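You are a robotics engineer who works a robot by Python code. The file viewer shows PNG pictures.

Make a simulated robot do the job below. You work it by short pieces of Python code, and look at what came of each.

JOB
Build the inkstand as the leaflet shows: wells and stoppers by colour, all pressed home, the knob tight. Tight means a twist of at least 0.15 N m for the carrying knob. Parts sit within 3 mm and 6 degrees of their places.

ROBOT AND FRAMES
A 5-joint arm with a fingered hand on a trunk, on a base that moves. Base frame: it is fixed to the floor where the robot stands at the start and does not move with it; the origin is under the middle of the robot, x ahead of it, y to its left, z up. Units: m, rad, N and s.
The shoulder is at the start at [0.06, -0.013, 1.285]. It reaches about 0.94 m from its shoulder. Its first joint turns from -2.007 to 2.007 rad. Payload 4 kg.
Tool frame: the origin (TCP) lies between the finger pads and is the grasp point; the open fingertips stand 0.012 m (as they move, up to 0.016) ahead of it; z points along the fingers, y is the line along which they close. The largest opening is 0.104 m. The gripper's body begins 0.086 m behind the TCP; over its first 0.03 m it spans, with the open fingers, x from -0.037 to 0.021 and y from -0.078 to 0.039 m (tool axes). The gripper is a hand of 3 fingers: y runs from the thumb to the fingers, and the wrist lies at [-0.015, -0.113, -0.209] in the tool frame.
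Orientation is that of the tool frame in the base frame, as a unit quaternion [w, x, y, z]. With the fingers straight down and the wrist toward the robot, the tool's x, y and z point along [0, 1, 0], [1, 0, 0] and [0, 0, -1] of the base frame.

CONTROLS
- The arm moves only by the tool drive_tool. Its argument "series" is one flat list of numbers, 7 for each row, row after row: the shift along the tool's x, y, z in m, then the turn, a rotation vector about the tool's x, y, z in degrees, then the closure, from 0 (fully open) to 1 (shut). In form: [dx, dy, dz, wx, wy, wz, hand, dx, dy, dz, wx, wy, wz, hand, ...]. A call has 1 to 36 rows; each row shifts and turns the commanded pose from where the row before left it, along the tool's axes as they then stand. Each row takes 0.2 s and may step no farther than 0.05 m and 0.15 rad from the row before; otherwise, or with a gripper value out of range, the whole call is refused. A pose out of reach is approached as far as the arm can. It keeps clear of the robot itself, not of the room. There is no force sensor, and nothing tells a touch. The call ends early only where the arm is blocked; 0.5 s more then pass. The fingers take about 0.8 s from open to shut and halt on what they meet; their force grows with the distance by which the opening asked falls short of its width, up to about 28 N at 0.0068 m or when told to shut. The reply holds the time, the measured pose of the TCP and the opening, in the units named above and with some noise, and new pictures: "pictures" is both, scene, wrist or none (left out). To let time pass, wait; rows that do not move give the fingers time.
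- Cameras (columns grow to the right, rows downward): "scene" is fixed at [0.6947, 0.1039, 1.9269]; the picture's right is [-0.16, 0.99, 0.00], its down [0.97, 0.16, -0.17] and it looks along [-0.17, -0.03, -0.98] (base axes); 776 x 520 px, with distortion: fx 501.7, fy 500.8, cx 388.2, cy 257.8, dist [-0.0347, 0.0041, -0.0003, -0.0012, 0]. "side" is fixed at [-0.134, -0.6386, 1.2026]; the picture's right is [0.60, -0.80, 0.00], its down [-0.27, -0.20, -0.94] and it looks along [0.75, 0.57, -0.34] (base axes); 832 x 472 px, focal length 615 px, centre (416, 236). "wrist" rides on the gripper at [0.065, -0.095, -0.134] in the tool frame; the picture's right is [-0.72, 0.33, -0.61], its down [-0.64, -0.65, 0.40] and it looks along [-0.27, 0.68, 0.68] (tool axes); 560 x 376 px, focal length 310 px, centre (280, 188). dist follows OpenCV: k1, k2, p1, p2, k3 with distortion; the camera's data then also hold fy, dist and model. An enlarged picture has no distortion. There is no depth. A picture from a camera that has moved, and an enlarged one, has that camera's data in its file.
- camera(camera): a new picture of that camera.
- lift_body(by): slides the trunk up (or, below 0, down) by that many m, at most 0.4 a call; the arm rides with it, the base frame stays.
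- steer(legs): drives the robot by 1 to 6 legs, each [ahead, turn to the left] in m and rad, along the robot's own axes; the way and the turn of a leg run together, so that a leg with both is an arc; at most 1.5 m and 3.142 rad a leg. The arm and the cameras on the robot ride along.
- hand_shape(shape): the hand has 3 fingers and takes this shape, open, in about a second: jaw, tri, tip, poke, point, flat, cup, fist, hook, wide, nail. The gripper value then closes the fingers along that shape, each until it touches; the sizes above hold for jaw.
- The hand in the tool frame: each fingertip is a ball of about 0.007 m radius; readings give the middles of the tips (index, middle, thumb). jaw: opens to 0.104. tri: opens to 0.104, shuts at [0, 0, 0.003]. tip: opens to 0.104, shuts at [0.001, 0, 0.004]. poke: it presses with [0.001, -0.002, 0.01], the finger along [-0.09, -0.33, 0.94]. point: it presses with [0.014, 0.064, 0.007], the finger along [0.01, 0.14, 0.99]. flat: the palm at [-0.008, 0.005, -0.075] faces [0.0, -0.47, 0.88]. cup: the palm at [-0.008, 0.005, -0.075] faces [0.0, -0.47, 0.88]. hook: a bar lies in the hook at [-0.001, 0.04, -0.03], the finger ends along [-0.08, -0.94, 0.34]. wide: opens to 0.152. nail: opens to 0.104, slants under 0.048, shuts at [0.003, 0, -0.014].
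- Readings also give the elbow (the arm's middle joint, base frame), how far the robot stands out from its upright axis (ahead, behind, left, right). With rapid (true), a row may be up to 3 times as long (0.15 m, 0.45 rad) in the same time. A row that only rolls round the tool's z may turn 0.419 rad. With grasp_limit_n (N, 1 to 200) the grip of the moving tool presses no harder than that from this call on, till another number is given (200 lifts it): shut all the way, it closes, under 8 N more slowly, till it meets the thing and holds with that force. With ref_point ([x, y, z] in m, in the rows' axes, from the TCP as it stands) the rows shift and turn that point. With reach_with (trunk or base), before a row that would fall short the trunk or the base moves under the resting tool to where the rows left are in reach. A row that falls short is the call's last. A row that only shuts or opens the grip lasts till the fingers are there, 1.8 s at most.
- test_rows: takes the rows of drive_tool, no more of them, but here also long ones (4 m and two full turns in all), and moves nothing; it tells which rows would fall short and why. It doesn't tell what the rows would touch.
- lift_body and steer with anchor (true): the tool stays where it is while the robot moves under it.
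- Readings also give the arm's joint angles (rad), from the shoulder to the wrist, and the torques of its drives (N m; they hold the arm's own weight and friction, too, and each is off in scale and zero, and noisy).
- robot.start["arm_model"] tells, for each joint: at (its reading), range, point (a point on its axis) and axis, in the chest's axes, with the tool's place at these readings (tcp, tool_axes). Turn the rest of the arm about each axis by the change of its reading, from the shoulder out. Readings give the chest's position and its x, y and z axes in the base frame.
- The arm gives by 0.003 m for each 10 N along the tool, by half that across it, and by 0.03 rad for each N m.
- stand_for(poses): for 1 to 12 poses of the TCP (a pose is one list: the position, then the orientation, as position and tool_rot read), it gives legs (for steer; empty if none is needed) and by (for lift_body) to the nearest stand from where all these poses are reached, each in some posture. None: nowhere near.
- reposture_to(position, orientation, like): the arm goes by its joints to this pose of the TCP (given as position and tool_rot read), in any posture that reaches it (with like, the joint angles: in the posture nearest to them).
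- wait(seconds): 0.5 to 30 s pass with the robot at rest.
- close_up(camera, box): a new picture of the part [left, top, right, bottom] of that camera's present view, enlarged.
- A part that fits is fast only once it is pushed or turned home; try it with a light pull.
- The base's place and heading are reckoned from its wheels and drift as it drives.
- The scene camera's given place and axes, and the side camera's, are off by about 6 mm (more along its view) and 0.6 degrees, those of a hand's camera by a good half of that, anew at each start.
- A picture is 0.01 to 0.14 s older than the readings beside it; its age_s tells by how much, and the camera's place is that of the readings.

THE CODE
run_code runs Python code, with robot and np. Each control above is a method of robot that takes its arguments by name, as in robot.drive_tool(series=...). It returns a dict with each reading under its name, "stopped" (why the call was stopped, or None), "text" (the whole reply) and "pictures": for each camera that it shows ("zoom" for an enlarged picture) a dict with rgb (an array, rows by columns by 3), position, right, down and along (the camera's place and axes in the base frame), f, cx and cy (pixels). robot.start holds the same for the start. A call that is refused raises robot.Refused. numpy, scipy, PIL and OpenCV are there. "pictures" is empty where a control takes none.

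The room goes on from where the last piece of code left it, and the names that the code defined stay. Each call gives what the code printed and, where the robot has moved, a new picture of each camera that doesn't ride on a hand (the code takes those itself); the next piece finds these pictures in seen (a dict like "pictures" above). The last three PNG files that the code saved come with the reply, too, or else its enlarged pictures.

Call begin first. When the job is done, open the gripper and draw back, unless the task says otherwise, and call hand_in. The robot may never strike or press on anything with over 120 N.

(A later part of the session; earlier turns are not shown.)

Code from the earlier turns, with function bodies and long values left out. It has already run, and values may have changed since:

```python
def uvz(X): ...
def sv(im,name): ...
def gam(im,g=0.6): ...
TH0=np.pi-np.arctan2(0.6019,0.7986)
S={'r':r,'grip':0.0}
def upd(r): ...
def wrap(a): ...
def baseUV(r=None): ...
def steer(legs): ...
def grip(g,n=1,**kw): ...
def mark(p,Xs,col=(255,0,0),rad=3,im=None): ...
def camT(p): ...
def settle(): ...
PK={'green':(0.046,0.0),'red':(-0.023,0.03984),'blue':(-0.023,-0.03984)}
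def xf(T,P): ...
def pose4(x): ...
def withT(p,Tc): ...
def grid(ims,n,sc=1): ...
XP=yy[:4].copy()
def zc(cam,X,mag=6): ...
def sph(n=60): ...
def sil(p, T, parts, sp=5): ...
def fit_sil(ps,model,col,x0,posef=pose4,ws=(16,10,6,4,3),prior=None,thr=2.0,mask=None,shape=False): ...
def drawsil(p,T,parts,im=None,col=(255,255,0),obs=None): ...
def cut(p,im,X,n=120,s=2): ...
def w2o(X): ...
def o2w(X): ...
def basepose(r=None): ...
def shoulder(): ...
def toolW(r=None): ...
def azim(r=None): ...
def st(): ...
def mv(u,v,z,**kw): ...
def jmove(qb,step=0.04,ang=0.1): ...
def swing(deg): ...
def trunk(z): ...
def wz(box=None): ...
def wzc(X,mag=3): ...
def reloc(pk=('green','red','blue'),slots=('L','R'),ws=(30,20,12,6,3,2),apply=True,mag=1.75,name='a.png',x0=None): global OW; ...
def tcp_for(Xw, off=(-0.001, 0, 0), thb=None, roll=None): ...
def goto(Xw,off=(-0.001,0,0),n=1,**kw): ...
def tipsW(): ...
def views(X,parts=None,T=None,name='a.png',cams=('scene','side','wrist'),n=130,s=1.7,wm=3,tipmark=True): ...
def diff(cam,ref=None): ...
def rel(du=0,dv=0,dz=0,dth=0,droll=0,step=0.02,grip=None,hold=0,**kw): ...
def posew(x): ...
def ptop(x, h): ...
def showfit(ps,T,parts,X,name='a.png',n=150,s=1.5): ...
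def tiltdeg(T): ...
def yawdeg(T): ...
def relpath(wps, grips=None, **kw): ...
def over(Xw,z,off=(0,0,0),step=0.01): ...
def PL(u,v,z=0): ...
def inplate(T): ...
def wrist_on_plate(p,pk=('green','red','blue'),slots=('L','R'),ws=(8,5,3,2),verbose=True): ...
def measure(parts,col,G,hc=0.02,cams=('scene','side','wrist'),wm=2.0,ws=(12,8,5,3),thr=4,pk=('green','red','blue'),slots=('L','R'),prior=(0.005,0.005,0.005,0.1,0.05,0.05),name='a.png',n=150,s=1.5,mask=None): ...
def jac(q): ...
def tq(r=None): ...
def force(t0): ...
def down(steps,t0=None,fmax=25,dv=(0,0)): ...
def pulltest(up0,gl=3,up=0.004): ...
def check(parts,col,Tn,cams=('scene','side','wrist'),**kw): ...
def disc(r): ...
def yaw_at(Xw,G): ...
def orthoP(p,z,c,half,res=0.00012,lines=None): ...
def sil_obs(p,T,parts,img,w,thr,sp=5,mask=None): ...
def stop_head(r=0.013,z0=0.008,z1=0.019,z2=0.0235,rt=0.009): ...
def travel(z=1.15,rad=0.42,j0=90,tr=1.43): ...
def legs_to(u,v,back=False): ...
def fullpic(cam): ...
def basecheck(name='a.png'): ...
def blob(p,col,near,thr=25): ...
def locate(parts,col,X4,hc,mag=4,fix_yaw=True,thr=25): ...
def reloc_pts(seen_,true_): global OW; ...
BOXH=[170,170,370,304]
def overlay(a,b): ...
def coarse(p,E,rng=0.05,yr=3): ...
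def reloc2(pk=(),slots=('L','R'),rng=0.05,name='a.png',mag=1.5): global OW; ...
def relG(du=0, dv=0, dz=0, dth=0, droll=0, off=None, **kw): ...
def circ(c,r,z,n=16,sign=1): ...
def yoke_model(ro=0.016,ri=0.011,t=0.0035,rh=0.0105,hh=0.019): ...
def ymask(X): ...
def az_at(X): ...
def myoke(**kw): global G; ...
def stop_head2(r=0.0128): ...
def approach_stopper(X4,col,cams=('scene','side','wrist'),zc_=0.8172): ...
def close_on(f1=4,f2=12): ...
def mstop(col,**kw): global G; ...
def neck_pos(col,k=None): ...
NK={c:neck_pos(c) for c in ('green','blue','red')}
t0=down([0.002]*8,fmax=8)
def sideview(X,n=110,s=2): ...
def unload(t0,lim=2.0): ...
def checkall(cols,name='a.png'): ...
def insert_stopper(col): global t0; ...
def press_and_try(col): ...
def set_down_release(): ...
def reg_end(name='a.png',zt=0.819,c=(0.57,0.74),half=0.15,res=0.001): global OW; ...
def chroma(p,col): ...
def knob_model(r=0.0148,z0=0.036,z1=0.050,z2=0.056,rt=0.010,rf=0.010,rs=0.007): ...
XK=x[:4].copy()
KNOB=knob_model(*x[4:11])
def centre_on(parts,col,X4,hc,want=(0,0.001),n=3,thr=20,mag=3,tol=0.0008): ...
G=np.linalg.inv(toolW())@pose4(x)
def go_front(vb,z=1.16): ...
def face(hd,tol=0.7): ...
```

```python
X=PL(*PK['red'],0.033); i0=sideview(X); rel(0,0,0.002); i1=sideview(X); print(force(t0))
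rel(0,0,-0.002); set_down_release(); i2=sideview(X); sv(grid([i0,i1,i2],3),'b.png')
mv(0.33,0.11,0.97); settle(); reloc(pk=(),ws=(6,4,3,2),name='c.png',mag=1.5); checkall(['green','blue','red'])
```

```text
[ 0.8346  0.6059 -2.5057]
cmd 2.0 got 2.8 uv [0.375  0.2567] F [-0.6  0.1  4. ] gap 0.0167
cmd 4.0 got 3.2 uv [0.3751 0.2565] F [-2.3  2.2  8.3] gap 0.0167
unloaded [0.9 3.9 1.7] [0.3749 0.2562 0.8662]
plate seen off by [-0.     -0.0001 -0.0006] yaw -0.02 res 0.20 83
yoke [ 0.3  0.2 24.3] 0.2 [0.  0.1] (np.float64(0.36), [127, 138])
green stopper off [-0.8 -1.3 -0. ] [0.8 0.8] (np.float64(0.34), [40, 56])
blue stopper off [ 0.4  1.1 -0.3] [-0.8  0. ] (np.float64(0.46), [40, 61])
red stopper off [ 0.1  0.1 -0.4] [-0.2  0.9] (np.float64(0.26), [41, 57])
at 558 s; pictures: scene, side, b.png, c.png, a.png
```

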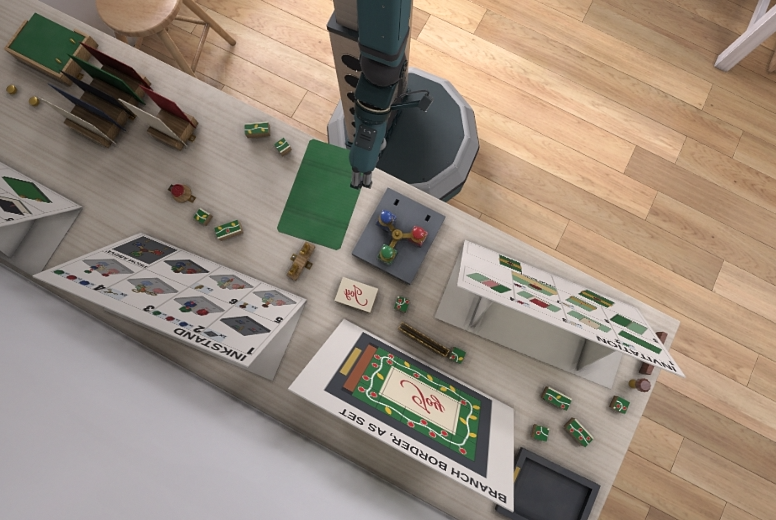

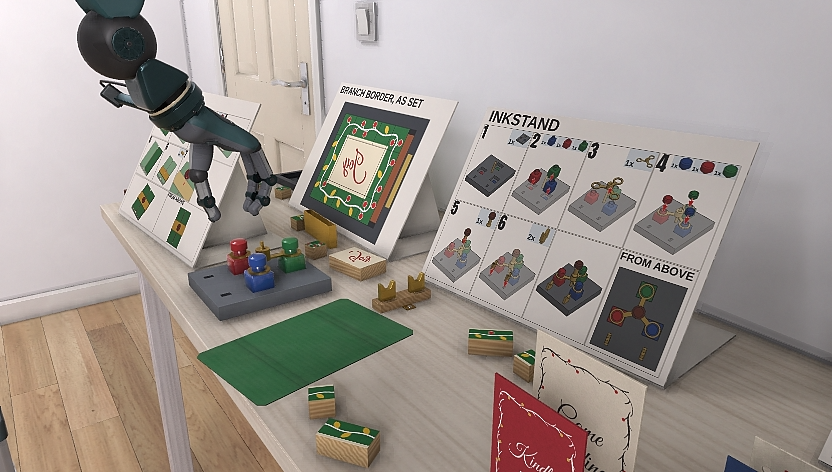

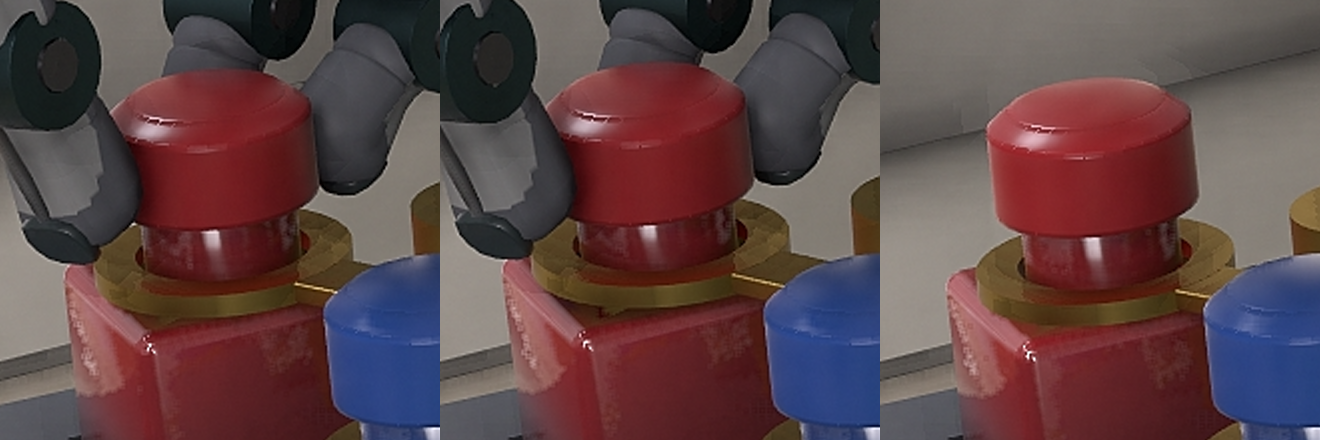

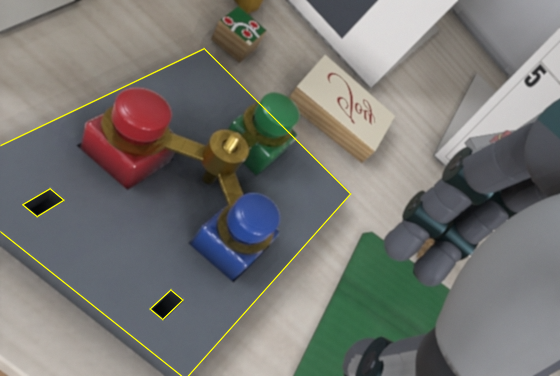

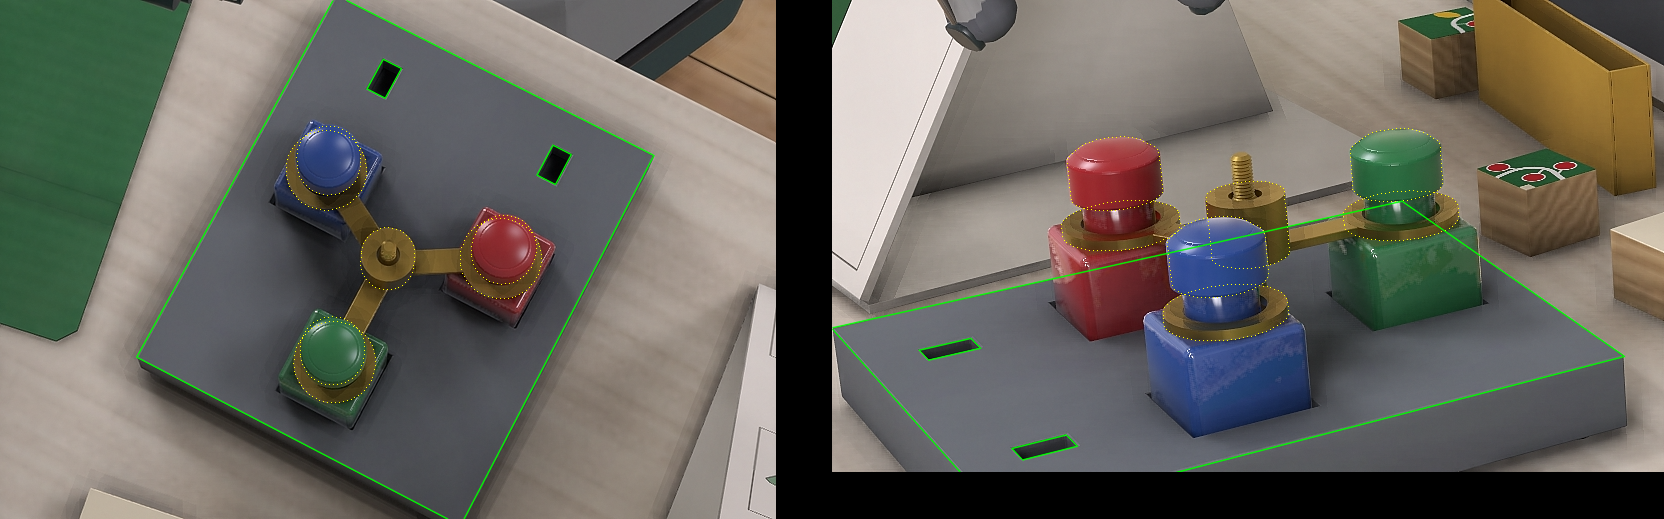

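```python
travel(); legs_to(-0.16,0.62); legs_to(-0.15,1.27); face(0); legs_to(0.38,1.27); st()
mv(0.50,0.85,1.15); settle(); reg_end(); st()
```

```text
base [-0.1579  0.6271 96.019 ]
gap 0.0358
base [-0.1495  1.2674 89.2701]
gap 0.0358
base [0.3728 1.2672 0.1057]
gap 0.0358
t 579.0 tcp [0.4459 0.8442 1.1493] az -90.1 z-axis [ 0.  0. -1.] gap 0.0358 base [0.3728 1.2672 0.1057] trunk 1.4293 J [ 1.574  0.539  2.416 -0.459 -0.002] tq [  0.23 -12.43  -2.75  -0.74   0.04]
reloc shift [-0.0066  0.0094  0.    ] yaw -0.75 res 0.0
t 581.1 tcp [0.4959 0.8577 1.1499] az -83.6 z-axis [ 0.0019  0.0004 -1.    ] gap 0.0358 base [ 0.3728  1.2794 -0.6497] trunk 1.4274 J [ 1.447  0.541  2.409 -0.454  0.003] tq [  0.88 -12.81  -2.74  -0.73   0.01]
at 581 s; pictures: scene, side, a.png
```

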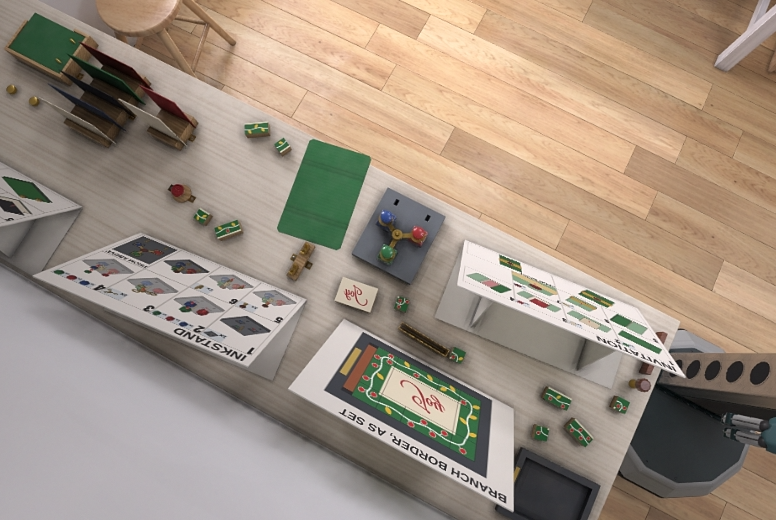

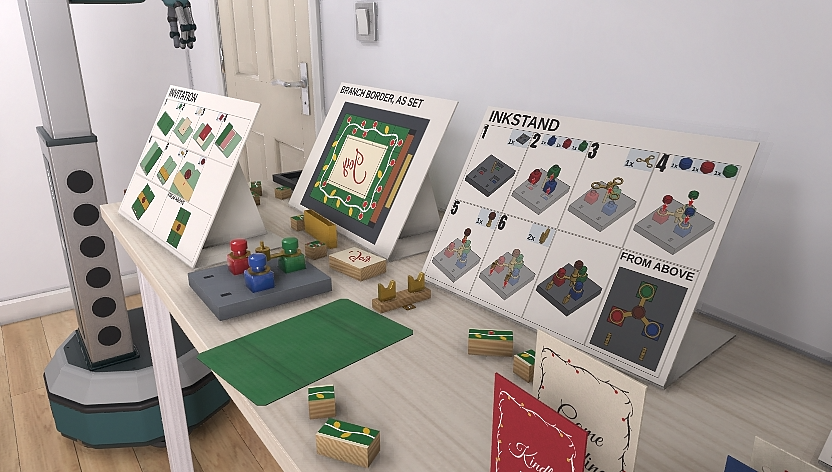

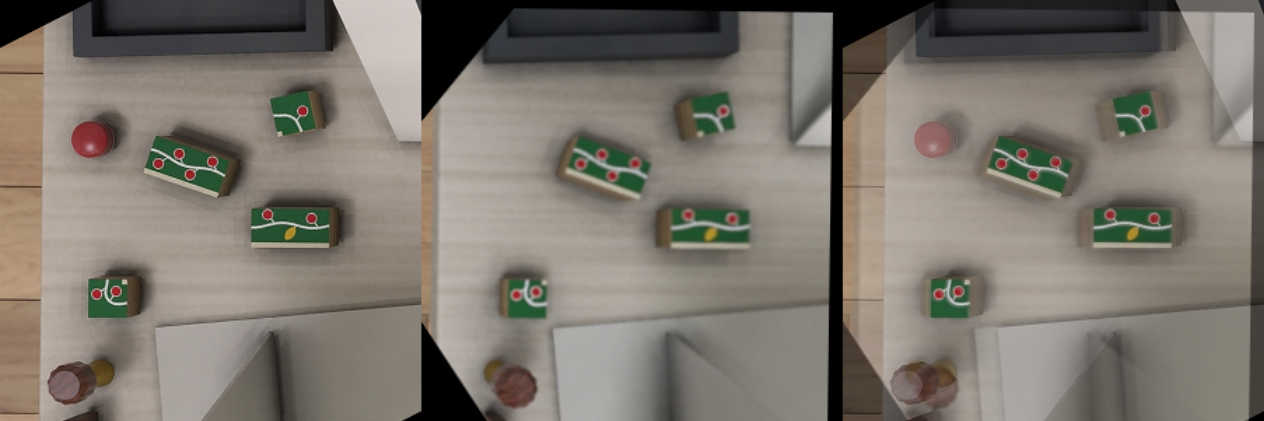

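```python
mv(0.54,0.87,1.13); mv(0.53,0.88,0.98); trunk(1.37); grip(0.58,2); mv(0.45,0.88,0.91); settle()
def locate_knob(X4,mag=2.5,ws=(16,10,6,4,3)):
    p=wzc(X4[:3]+[0,0,0.03],mag); x=fit_sil([p],KNOB,'knob',X4,prior=[0.01,0.01,0.00001,0.001],ws=ws,thr=1.5)
    return x,p,drawsil(p,pose4(x),KNOB,obs=S['obs'][0])
x,p,i0=locate_knob(XK); print(uvz(x[:3]-XK[:3]),S['fit']); XK2=x.copy()
goto([*XK2[:2],0.885],off=(0,0.001,0),step=0.015); over(XK2,0.875,off=(0,0.001,0)); settle(); st()
x,p,i1=locate_knob(XK2); print(uvz(x[:3]-XK2[:3]),S['fit']); sv(grid([i0,mark(p,tipsW(),im=i1)],2),'a.png')
```

```text
[ 0.0013  0.0031 -0.    ] (np.float64(0.4), [75])
t 590.8 tcp [0.4514 0.8341 0.8752] az -89.5 z-axis [-0.0007  0.0039 -1.    ] gap 0.0429 base [ 0.3726  1.2793 -0.6497] trunk 1.3707 J [ 1.553  1.251  2.002 -0.754 -0.002] tq [  0.91 -17.01  -0.68  -0.69   0.01]
[ 0.0004 -0.0002 -0.    ] (np.float64(0.72), [82])
at 591 s; pictures: scene, side, a.png
```

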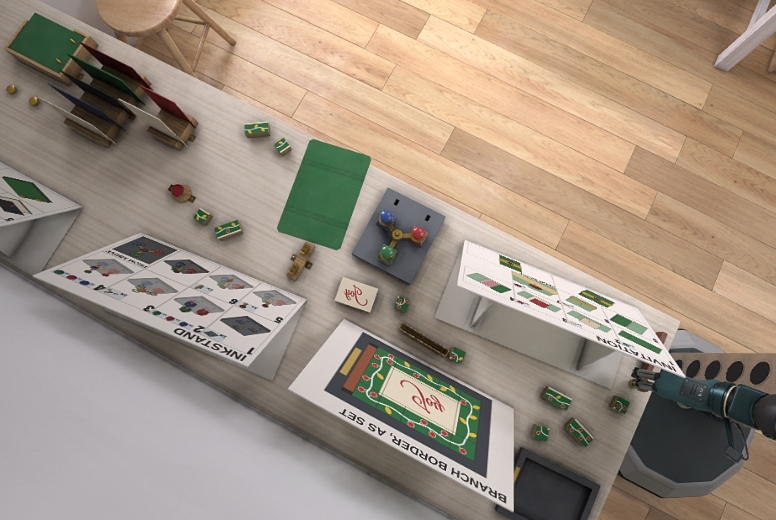

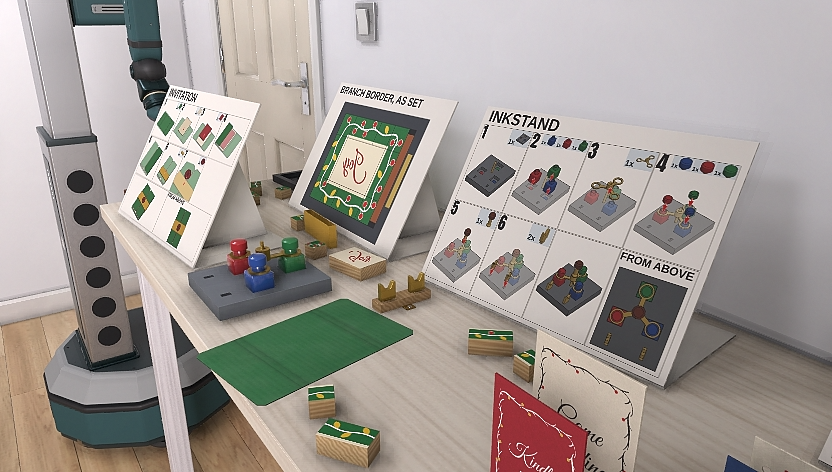

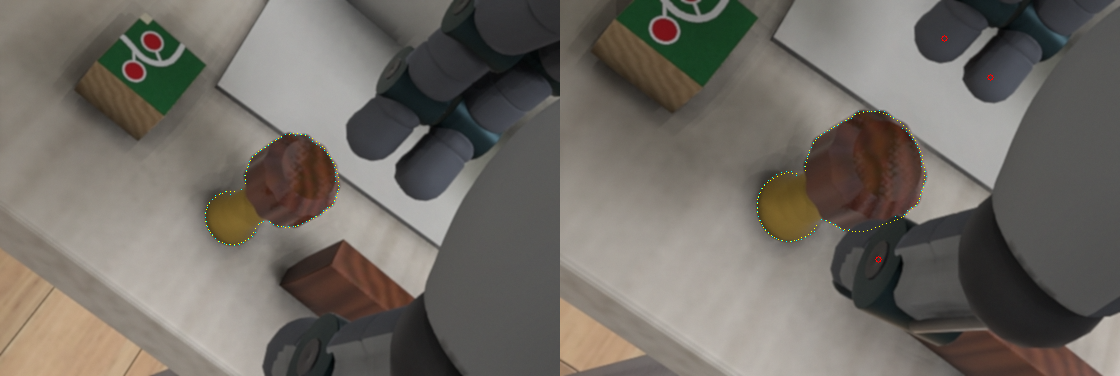

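```python
over(XK2,0.858,off=(0,0.001,0),step=0.008); over(XK2,0.8472,off=(0,0.001,0),step=0.005); settle()
for i in range(4):
    x,p,im=locate_knob(XK2,ws=(10,6,4,3)); t=xf(np.linalg.inv(p['T']),x[:3]+[0,0,0.0435])[0]; print('in tool',(t*1000).round(1),S['fit'])
    e=np.array([t[0]-0.0001,t[1]-0.001,0])
    if np.abs(e).max()<0.0007: break
    d=uvz(p['T'][:3,:3]@e); rel(d[0],d[1],0); settle()
sv(mark(p,tipsW(),im=im),'b.png'); st()
if np.abs(e).max()<0.0015:
    close_on(); G=np.linalg.inv(toolW())@pose4(x)
    rel(0,0,0.008,step=0.004); upd(robot.wait(seconds=2)); print(S['r']['finger_gap'],S['r']['fingertips']); HOLD=wz(BOXH); sv(drawsil(HOLD,HOLD['T']@G,KNOB),'a.png')
```

```text
in tool [-0.4  2.1  3.7] (np.float64(0.5), [107])
in tool [-0.6  1.8  5. ] (np.float64(0.62), [107])
in tool [ 0.1 -0.   5.3] (np.float64(0.52), [106])
in tool [0.6 0.8 4.3] (np.float64(0.52), [107])
t 596.3 tcp [0.4498 0.8324 0.8472] az -89.5 z-axis [-0.0007  0.0039 -1.    ] gap 0.0429 base [ 0.3726  1.2793 -0.6497] trunk 1.3707 J [ 1.553  1.333  1.929 -0.763 -0.002] tq [  1.   -16.89  -0.66  -0.71   0.01]
0.0223 [[0.0083, 0.017, 0.0036], [-0.0093, 0.0175, 0.0044], [0.0, -0.0198, 0.0028]]
0.0207 [[0.0083, 0.017, 0.0036], [-0.0095, 0.0169, 0.0043], [0.0, -0.0192, 0.003]]
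0.0207 [[0.0084, 0.0152, 0.0035], [-0.0095, 0.0169, 0.0043], [0.0, -0.0192, 0.003]]
at 602 s; pictures: scene, side, b.png, a.png
```

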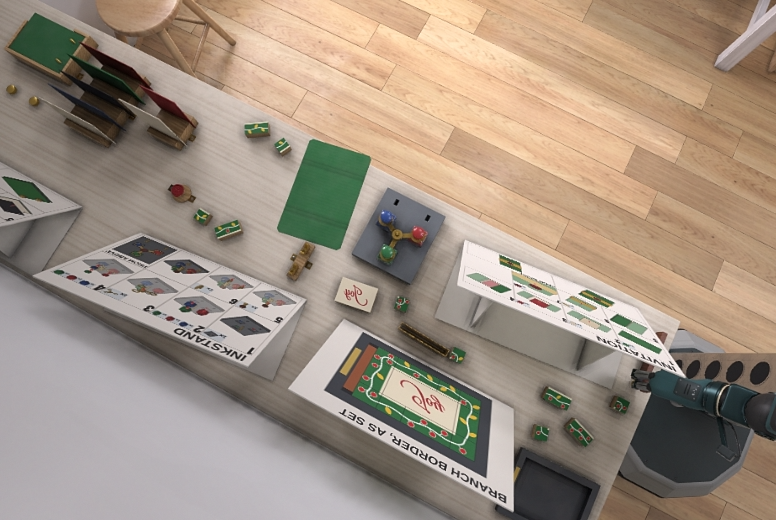

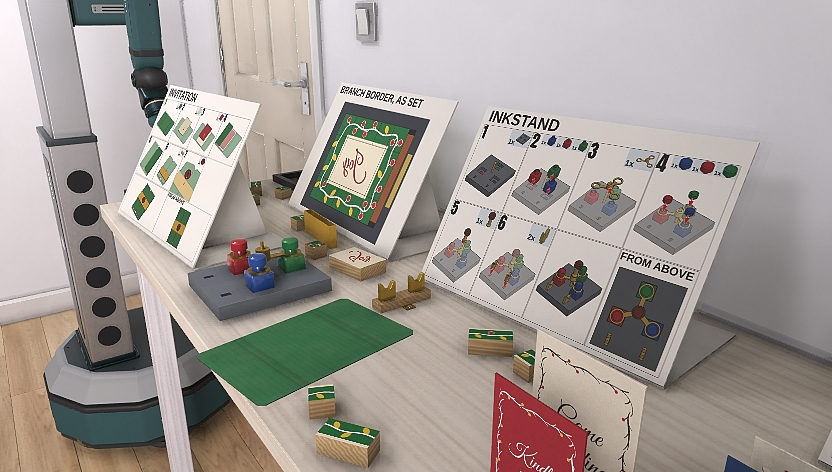

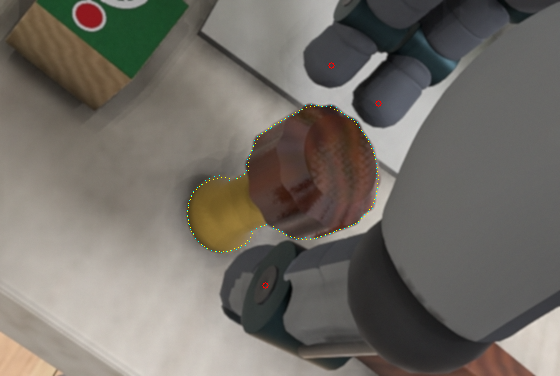

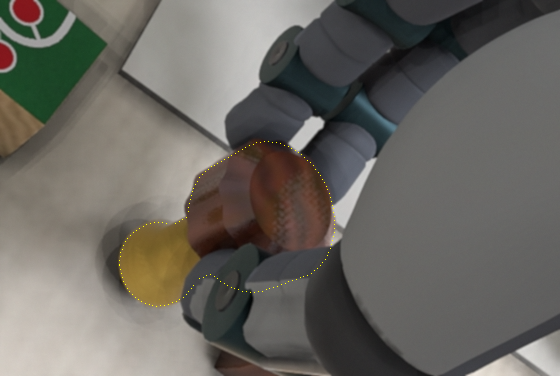

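```python
rel(0,0,0.04,step=0.012); mv(0.53,0.875,0.95,step=0.02); go_front(0.11,z=1.17)
mv(0.31,0.13,1.14); trunk(1.33); mv(0.32,0.11,1.0); settle(); reloc2(rng=0.06); st(); print(S['r']['fingertips'])
b=wz(BOXH); sv(grid([b['rgb'],gam(overlay(HOLD,b))],2),'b.png')
```

```text
[-0.1589  1.2782  0.4919] 0.0199
base [-0.1456  0.1609 90.8289]
gap 0.0191
t 622.9 tcp [0.2731 0.244  1.1691] az 1.0 z-axis [-0.0044  0.0006 -1.    ] gap 0.0191 base [-0.1456  0.1609 90.8289] trunk 1.429 J [ 1.569  0.469  2.435 -0.403  0.002] tq [  0.78 -12.22  -3.08  -0.76   0.07]
coarse [-0.01   0.004  0.   ] -1.0000000000000013
plate seen off by [-0.001  -0.0001 -0.    ] yaw 0.25 res 0.32 49
t 628.0 tcp [0.331  0.1051 0.9983] az -14.9 z-axis [-0.0031  0.0055 -1.    ] gap 0.0191 base [-0.1336  0.1511 91.568 ] trunk 1.3308 J [ 1.854  0.766  2.187 -0.452  0.005] tq [  0.88 -15.7   -2.78  -0.79   0.  ]
[[0.0078, 0.0167, 0.0039], [-0.0089, 0.0171, 0.0027], [0.0003, -0.0177, 0.003]]
at 628 s; pictures: scene, side, a.png, b.png
```

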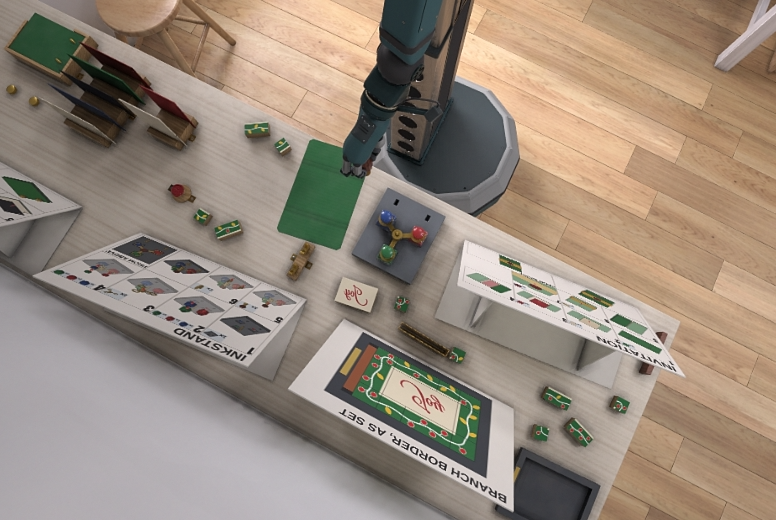

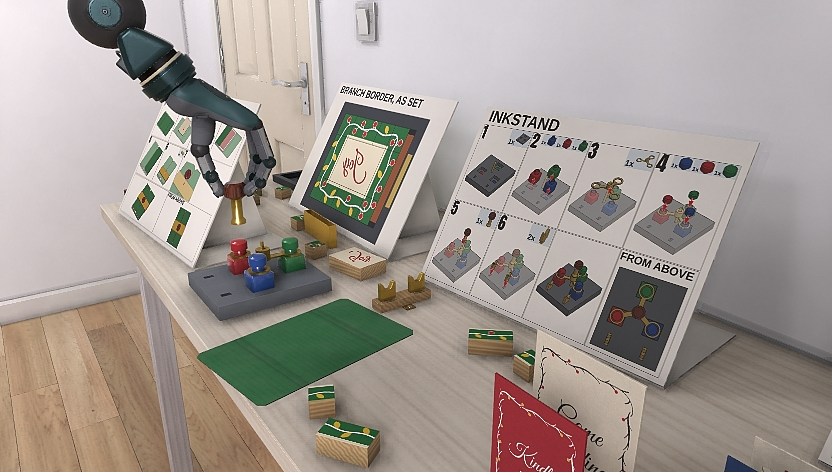

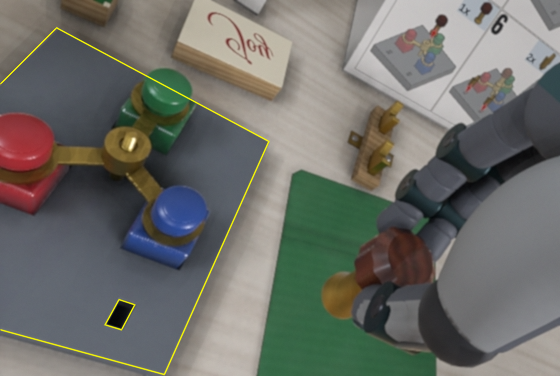

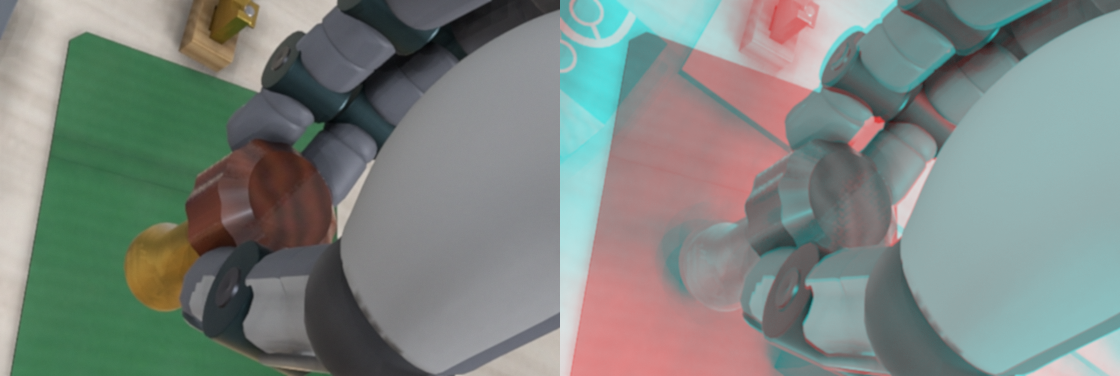

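```python
goto(PL(0,0,0.09),off=G[:3,3],step=0.02); over(PL(0,0),XP[2]+0.061,off=G[:3,3]); settle(); st()
def mknob(**kw):
    global G
    kw.setdefault('prior',(0.004,0.004,0.004,0.0001,0.08,0.08)); kw.setdefault('ws',(14,8,5,3))
    Tw=measure(KNOB,'knob',G,hc=0.018,wm=kw.pop('wm',1.7),thr=1.5,pk=(),n=140,s=1.7,**kw); G=np.linalg.inv(toolW())@Tw; return inplate(Tw)
pos,yaw,tilt=mknob()
p=S['ps'][1]; sv(cut(p,mark(p,[PL(0,0,0.054),PL(0,0,0.042)],im=drawsil(p,toolW()@G,KNOB)),PL(0,0,0.078),190,2.4),'b.png')
```

```text
t 631.9 tcp [0.401  0.2116 0.9322] az -1.4 z-axis [ 0.0016 -0.0012 -1.    ] gap 0.0193 base [-0.1335  0.151  91.568 ] trunk 1.3308 J [ 1.625  1.012  1.908 -0.426 -0.002] tq [  0.85 -18.44  -3.04  -0.77   0.01]
wrist sees plate off [ 0.0014 -0.0009  0.0005] -0.01 0.23 27
in plate: pos mm [ 0.1625 -3.5337 60.7719] yaw 106.7 tilt [-0.1  2.9] (np.float64(0.52), [5, 101, 61])
at 632 s; pictures: scene, side, a.png, b.png
```

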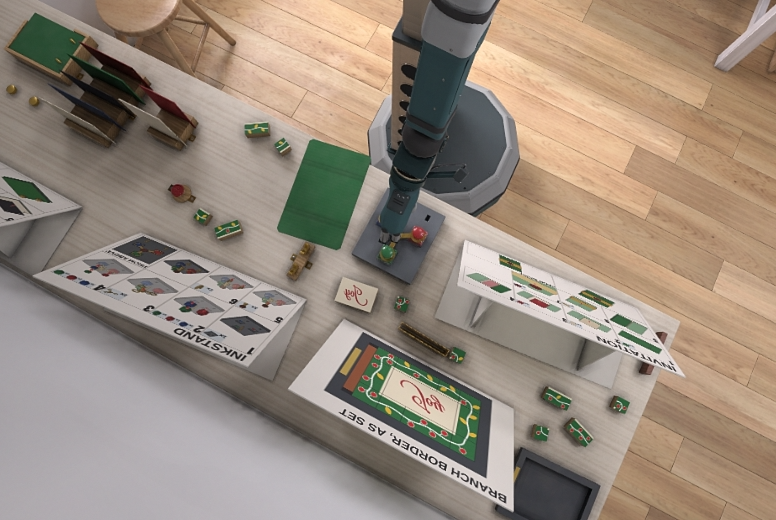

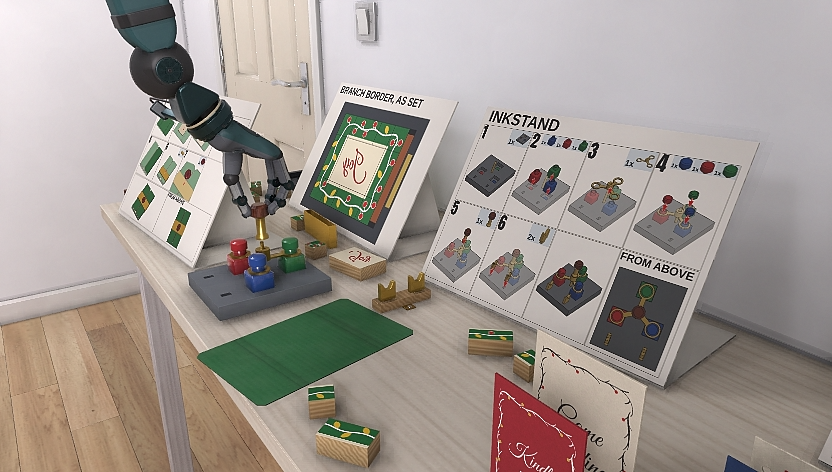

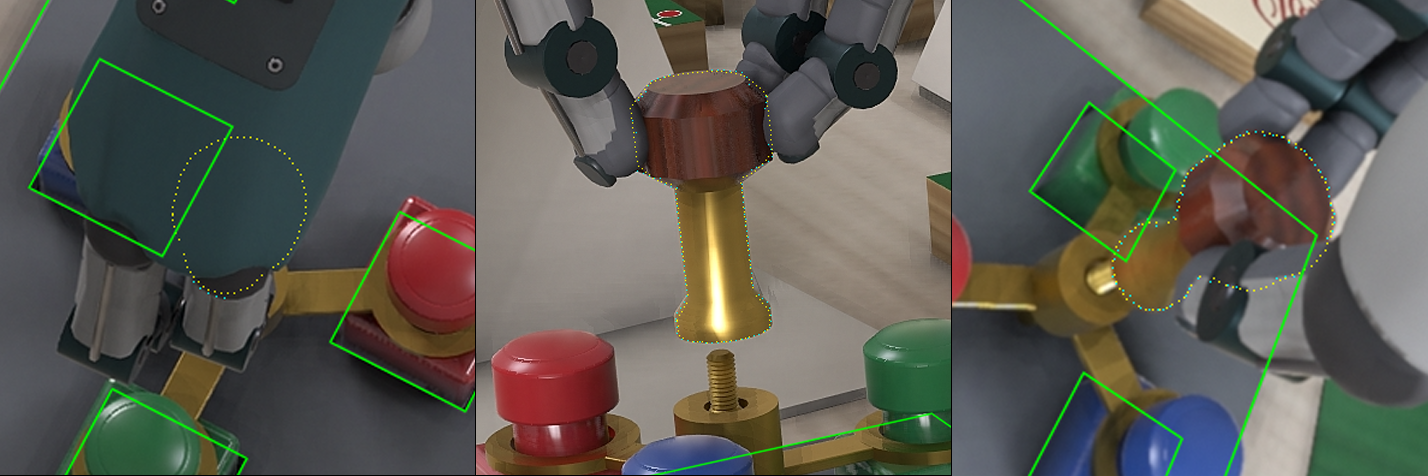

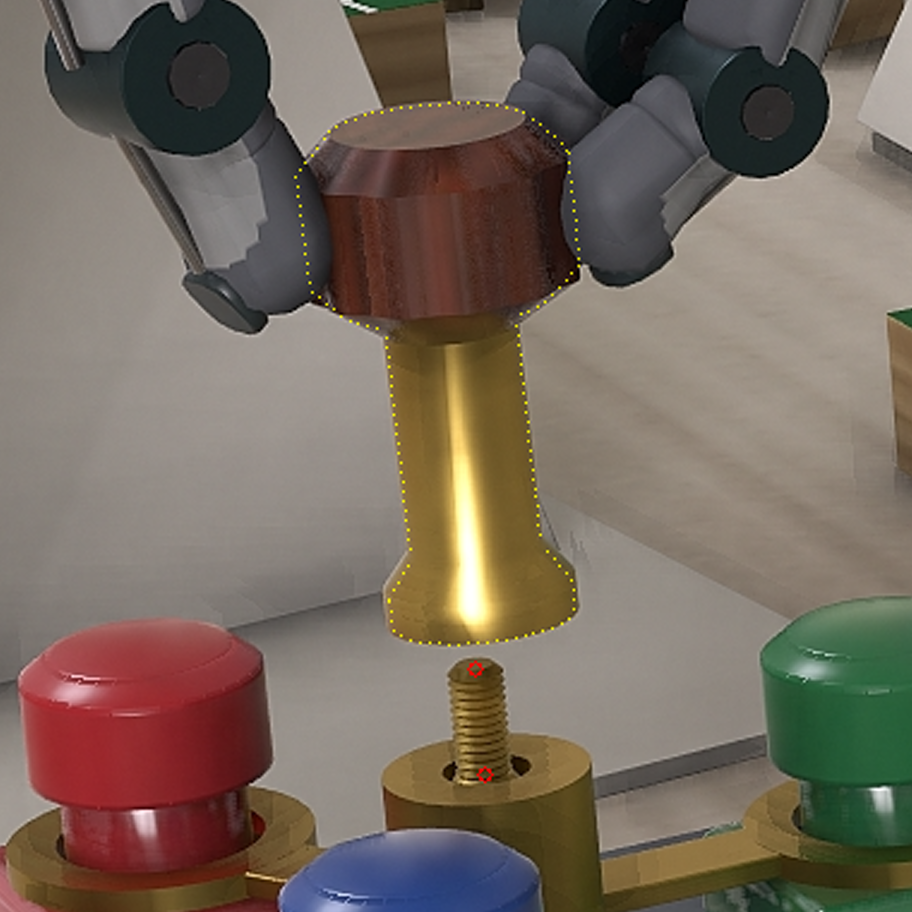

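```python
KNOB=knob_model(0.0140,0.0378,0.0497,0.0537,0.0101,0.0099,0.0069)
relG(-pos[0],-pos[1],-0.002,droll=4.0); settle(); pos,yaw,tilt=mknob()
for i in range(3):
    relG(-pos[0],-pos[1],0.0565-pos[2],droll=float(np.clip(tilt[1]/0.6*0.7,-2,2)) if abs(tilt[1])>0.8 else 0,dth=-tilt[0]*0.8 if abs(tilt[0])>0.8 else 0); settle(); pos,yaw,tilt=mknob(ws=(8,5,3))
    if np.abs(pos[:2]).max()<0.0005 and np.abs(tilt).max()<1: break
st()
```

```text
wrist sees plate off [0.0008 0.0001 0.0012] 0.43 0.36 34
in plate: pos mm [-0.2362 -0.0587 59.7293] yaw 103.7 tilt [-0.5  0.1] (np.float64(0.41), [13, 104, 58])
wrist sees plate off [ 0.0008 -0.0001  0.0008] 0.25 0.33 31
in plate: pos mm [-0.326   1.7367 55.8618] yaw 103.5 tilt [-0.1 -1.4] (np.float64(0.44), [14, 108, 52])
wrist sees plate off [0.001  0.0008 0.0001] 0.16 0.26 31
in plate: pos mm [ 1.0847  2.0747 56.5747] yaw 104.5 tilt [-0.4 -1.4] (np.float64(0.43), [12, 103, 50])
wrist sees plate off [ 0.0006 -0.0005  0.0002] 0.01 0.15 27
in plate: pos mm [-0.5359 -2.2802 56.5046] yaw 105.9 tilt [0.2 1.7] (np.float64(0.4), [16, 103, 57])
t 635.9 tcp [0.3996 0.2106 0.928 ] az -2.2 z-axis [ 0.0047  0.0065 -1.    ] gap 0.0185 base [-0.1336  0.151  91.568 ] trunk 1.3308 J [ 1.627  1.025  1.904 -0.438  0.01 ] tq [  0.84 -17.93  -3.11  -0.76  -0.01]
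at 636 s; pictures: scene, side, a.png
```

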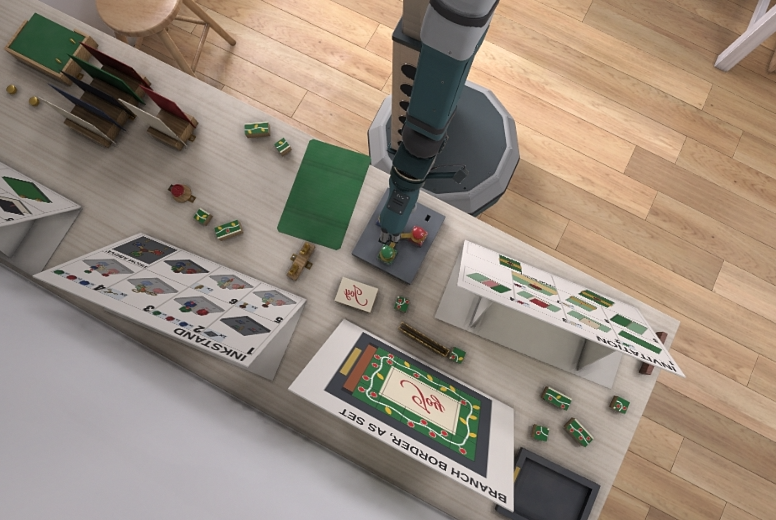

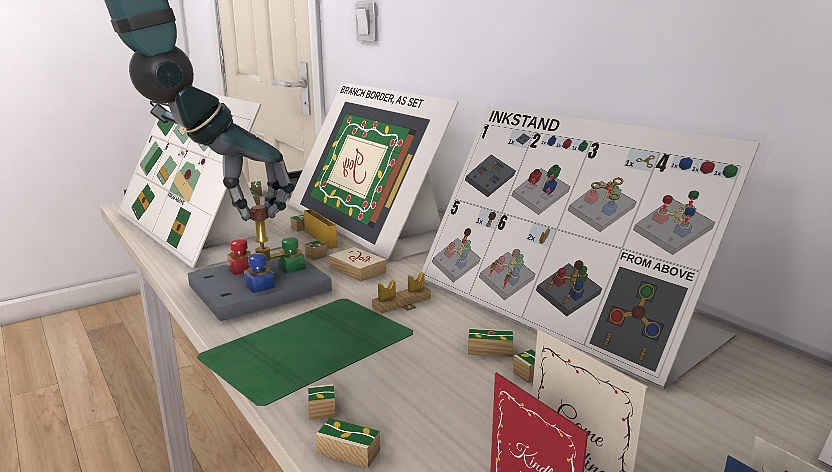

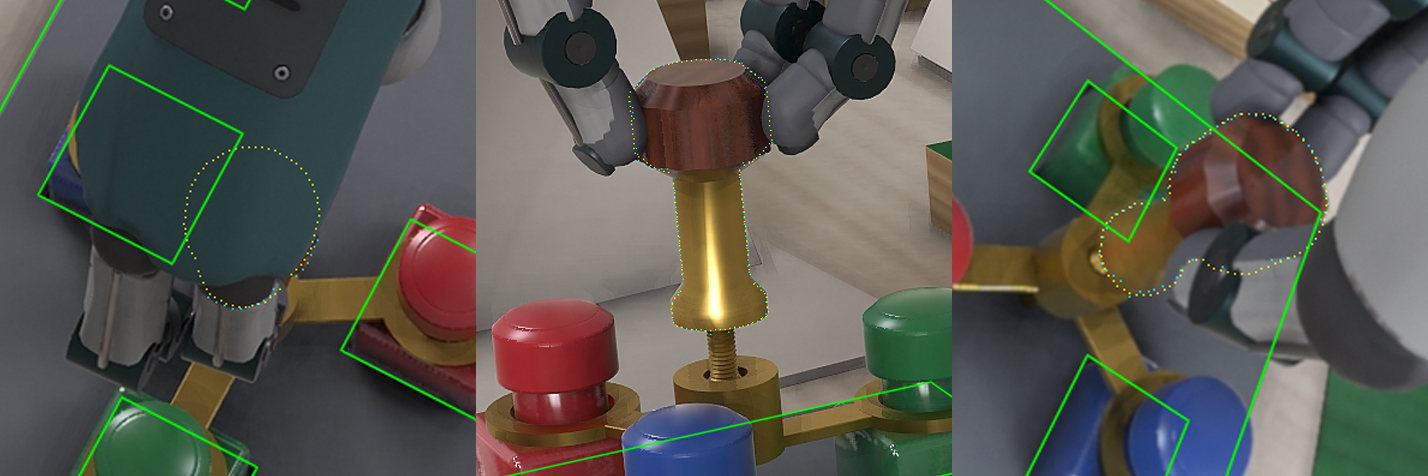

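```python
KCLEAN=b
print(np.degrees(S['roll']),np.degrees(S['th']-TH0))
def mknob2(name='a.png'):
    global G
    T=toolW()@G; X=xf(T,np.array([0,0,0.018]))[0]
    pw=wrist_on_plate(wzc(PL(-0.02,0,0),1.4),pk=()); pv=withT(KCLEAN,camT(pw)); pn=withT(wz(BOXH),camT(pw))
    ps=[zc('side',X),pv]; z=T[:3,2]
    x=fit_sil(ps,KNOB,'knob',[*T[:3,3],0,-z[1],z[0]],posef=posew,prior=(0.004,0.004,0.004,0.0001,0.08,0.08),ws=(12,8,5,3),thr=1.5); Tw=posew(x)
    pos,yaw,tilt=inplate(Tw); print('knob mm',(pos*1000).round(2),'tilt',tilt.round(1),S['fit']); G=np.linalg.inv(toolW())@Tw
    sv(grid([cut(ps[0],drawsil(ps[0],Tw,KNOB),X,170,1.2),drawsil(pv,Tw,KNOB,obs=S['obs'][1]),mark(pn,[PL(0,0,0.054)],im=drawsil(pn,Tw,KNOB))],3),name)
    return pos,yaw,tilt
relG(0.0005,0.0028,0.001,droll=4.0-np.degrees(S['roll'])); settle(); pos,yaw,tilt=mknob2()
```

```text
0.7076660785294544 0.0
wrist sees plate off [0.0011 0.0006 0.0011] 0.53 0.39 40
knob mm [-0.42  0.6  57.26] tilt [ 0.  -0.1] (np.float64(0.57), [108, 93])
at 637 s; pictures: scene, side, a.png
```

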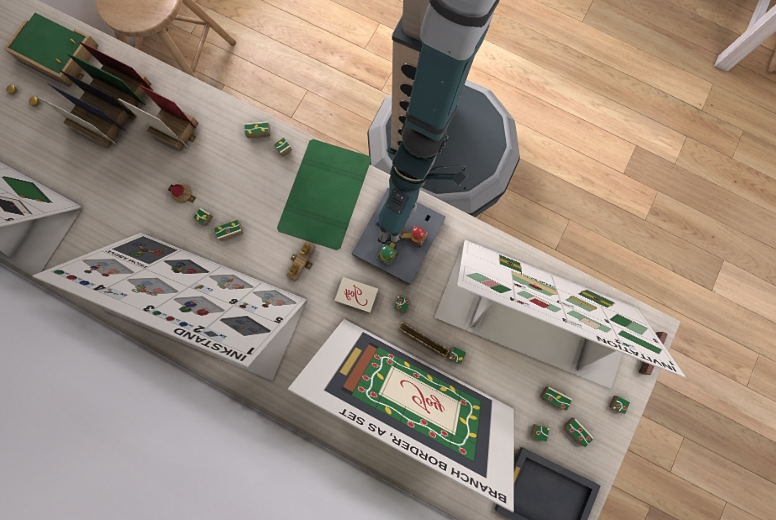

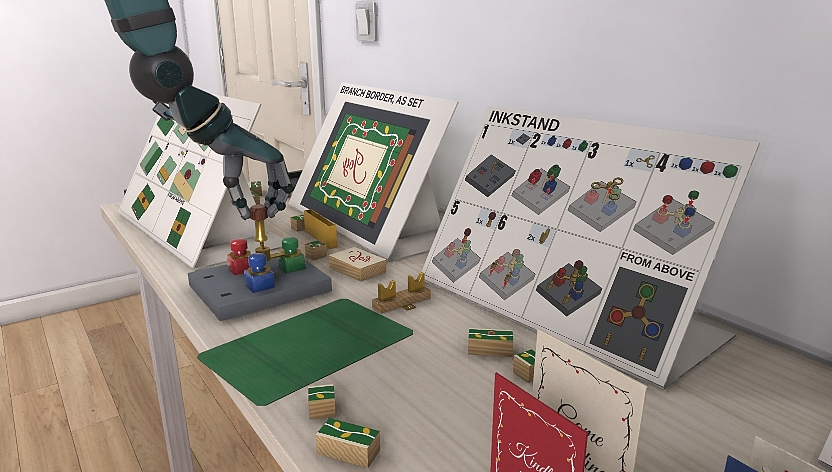

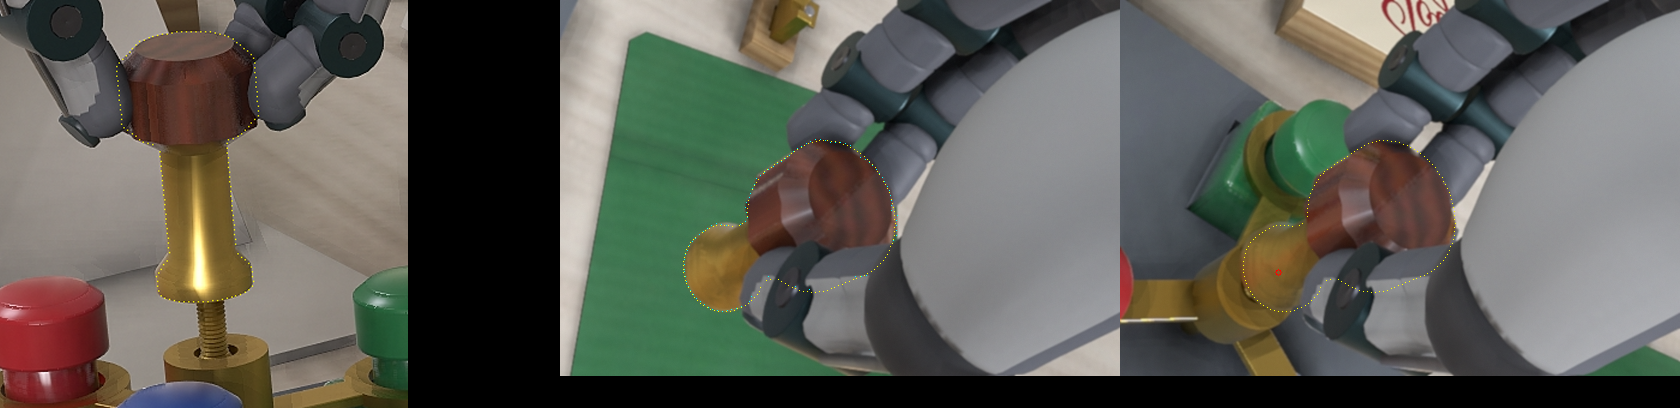

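```python
rel(0.0004,-0.0004,0); t0=down([0.0015]*11,fmax=4.5); pos,yaw,tilt=mknob2()
```

```text
cmd 1.5 got 1.7 uv [0.4005 0.2133] F [-1.  -0.1  1. ] gap 0.0185
cmd 3.0 got 3.7 uv [0.4018 0.2121] F [-0.7 -0.2  0.7] gap 0.0185
cmd 4.5 got 4.9 uv [0.4   0.213] F [-0.  -0.3 -0.2] gap 0.0185
cmd 6.0 got 6.2 uv [0.4013 0.2118] F [ 0.  -0.4 -0.5] gap 0.0185
cmd 7.5 got 6.6 uv [0.4008 0.2135] F [-0.8 -0.4  1. ] gap 0.0185
cmd 9.0 got 8.0 uv [0.4009 0.2136] F [-0.7 -1.   0.9] gap 0.0185
cmd 10.5 got 11.5 uv [0.4018 0.2135] F [-1.6 -0.5  1.3] gap 0.0185
cmd 12.0 got 11.8 uv [0.4018 0.212 ] F [-0.6 -1.  -0.8] gap 0.0184
cmd 13.5 got 11.9 uv [0.402 0.212] F [-3.1 -1.5  4. ] gap 0.0184
cmd 15.0 got 12.3 uv [0.4021 0.2121] F [-4.  -1.5  8.2] gap 0.0185
wrist sees plate off [0.0021 0.0002 0.0012] 0.48 0.39 40
knob mm [ 0.15  0.01 46.38] tilt [-0.3  0.2] (np.float64(0.44), [106, 89])
at 642 s; pictures: scene, side, a.png
```

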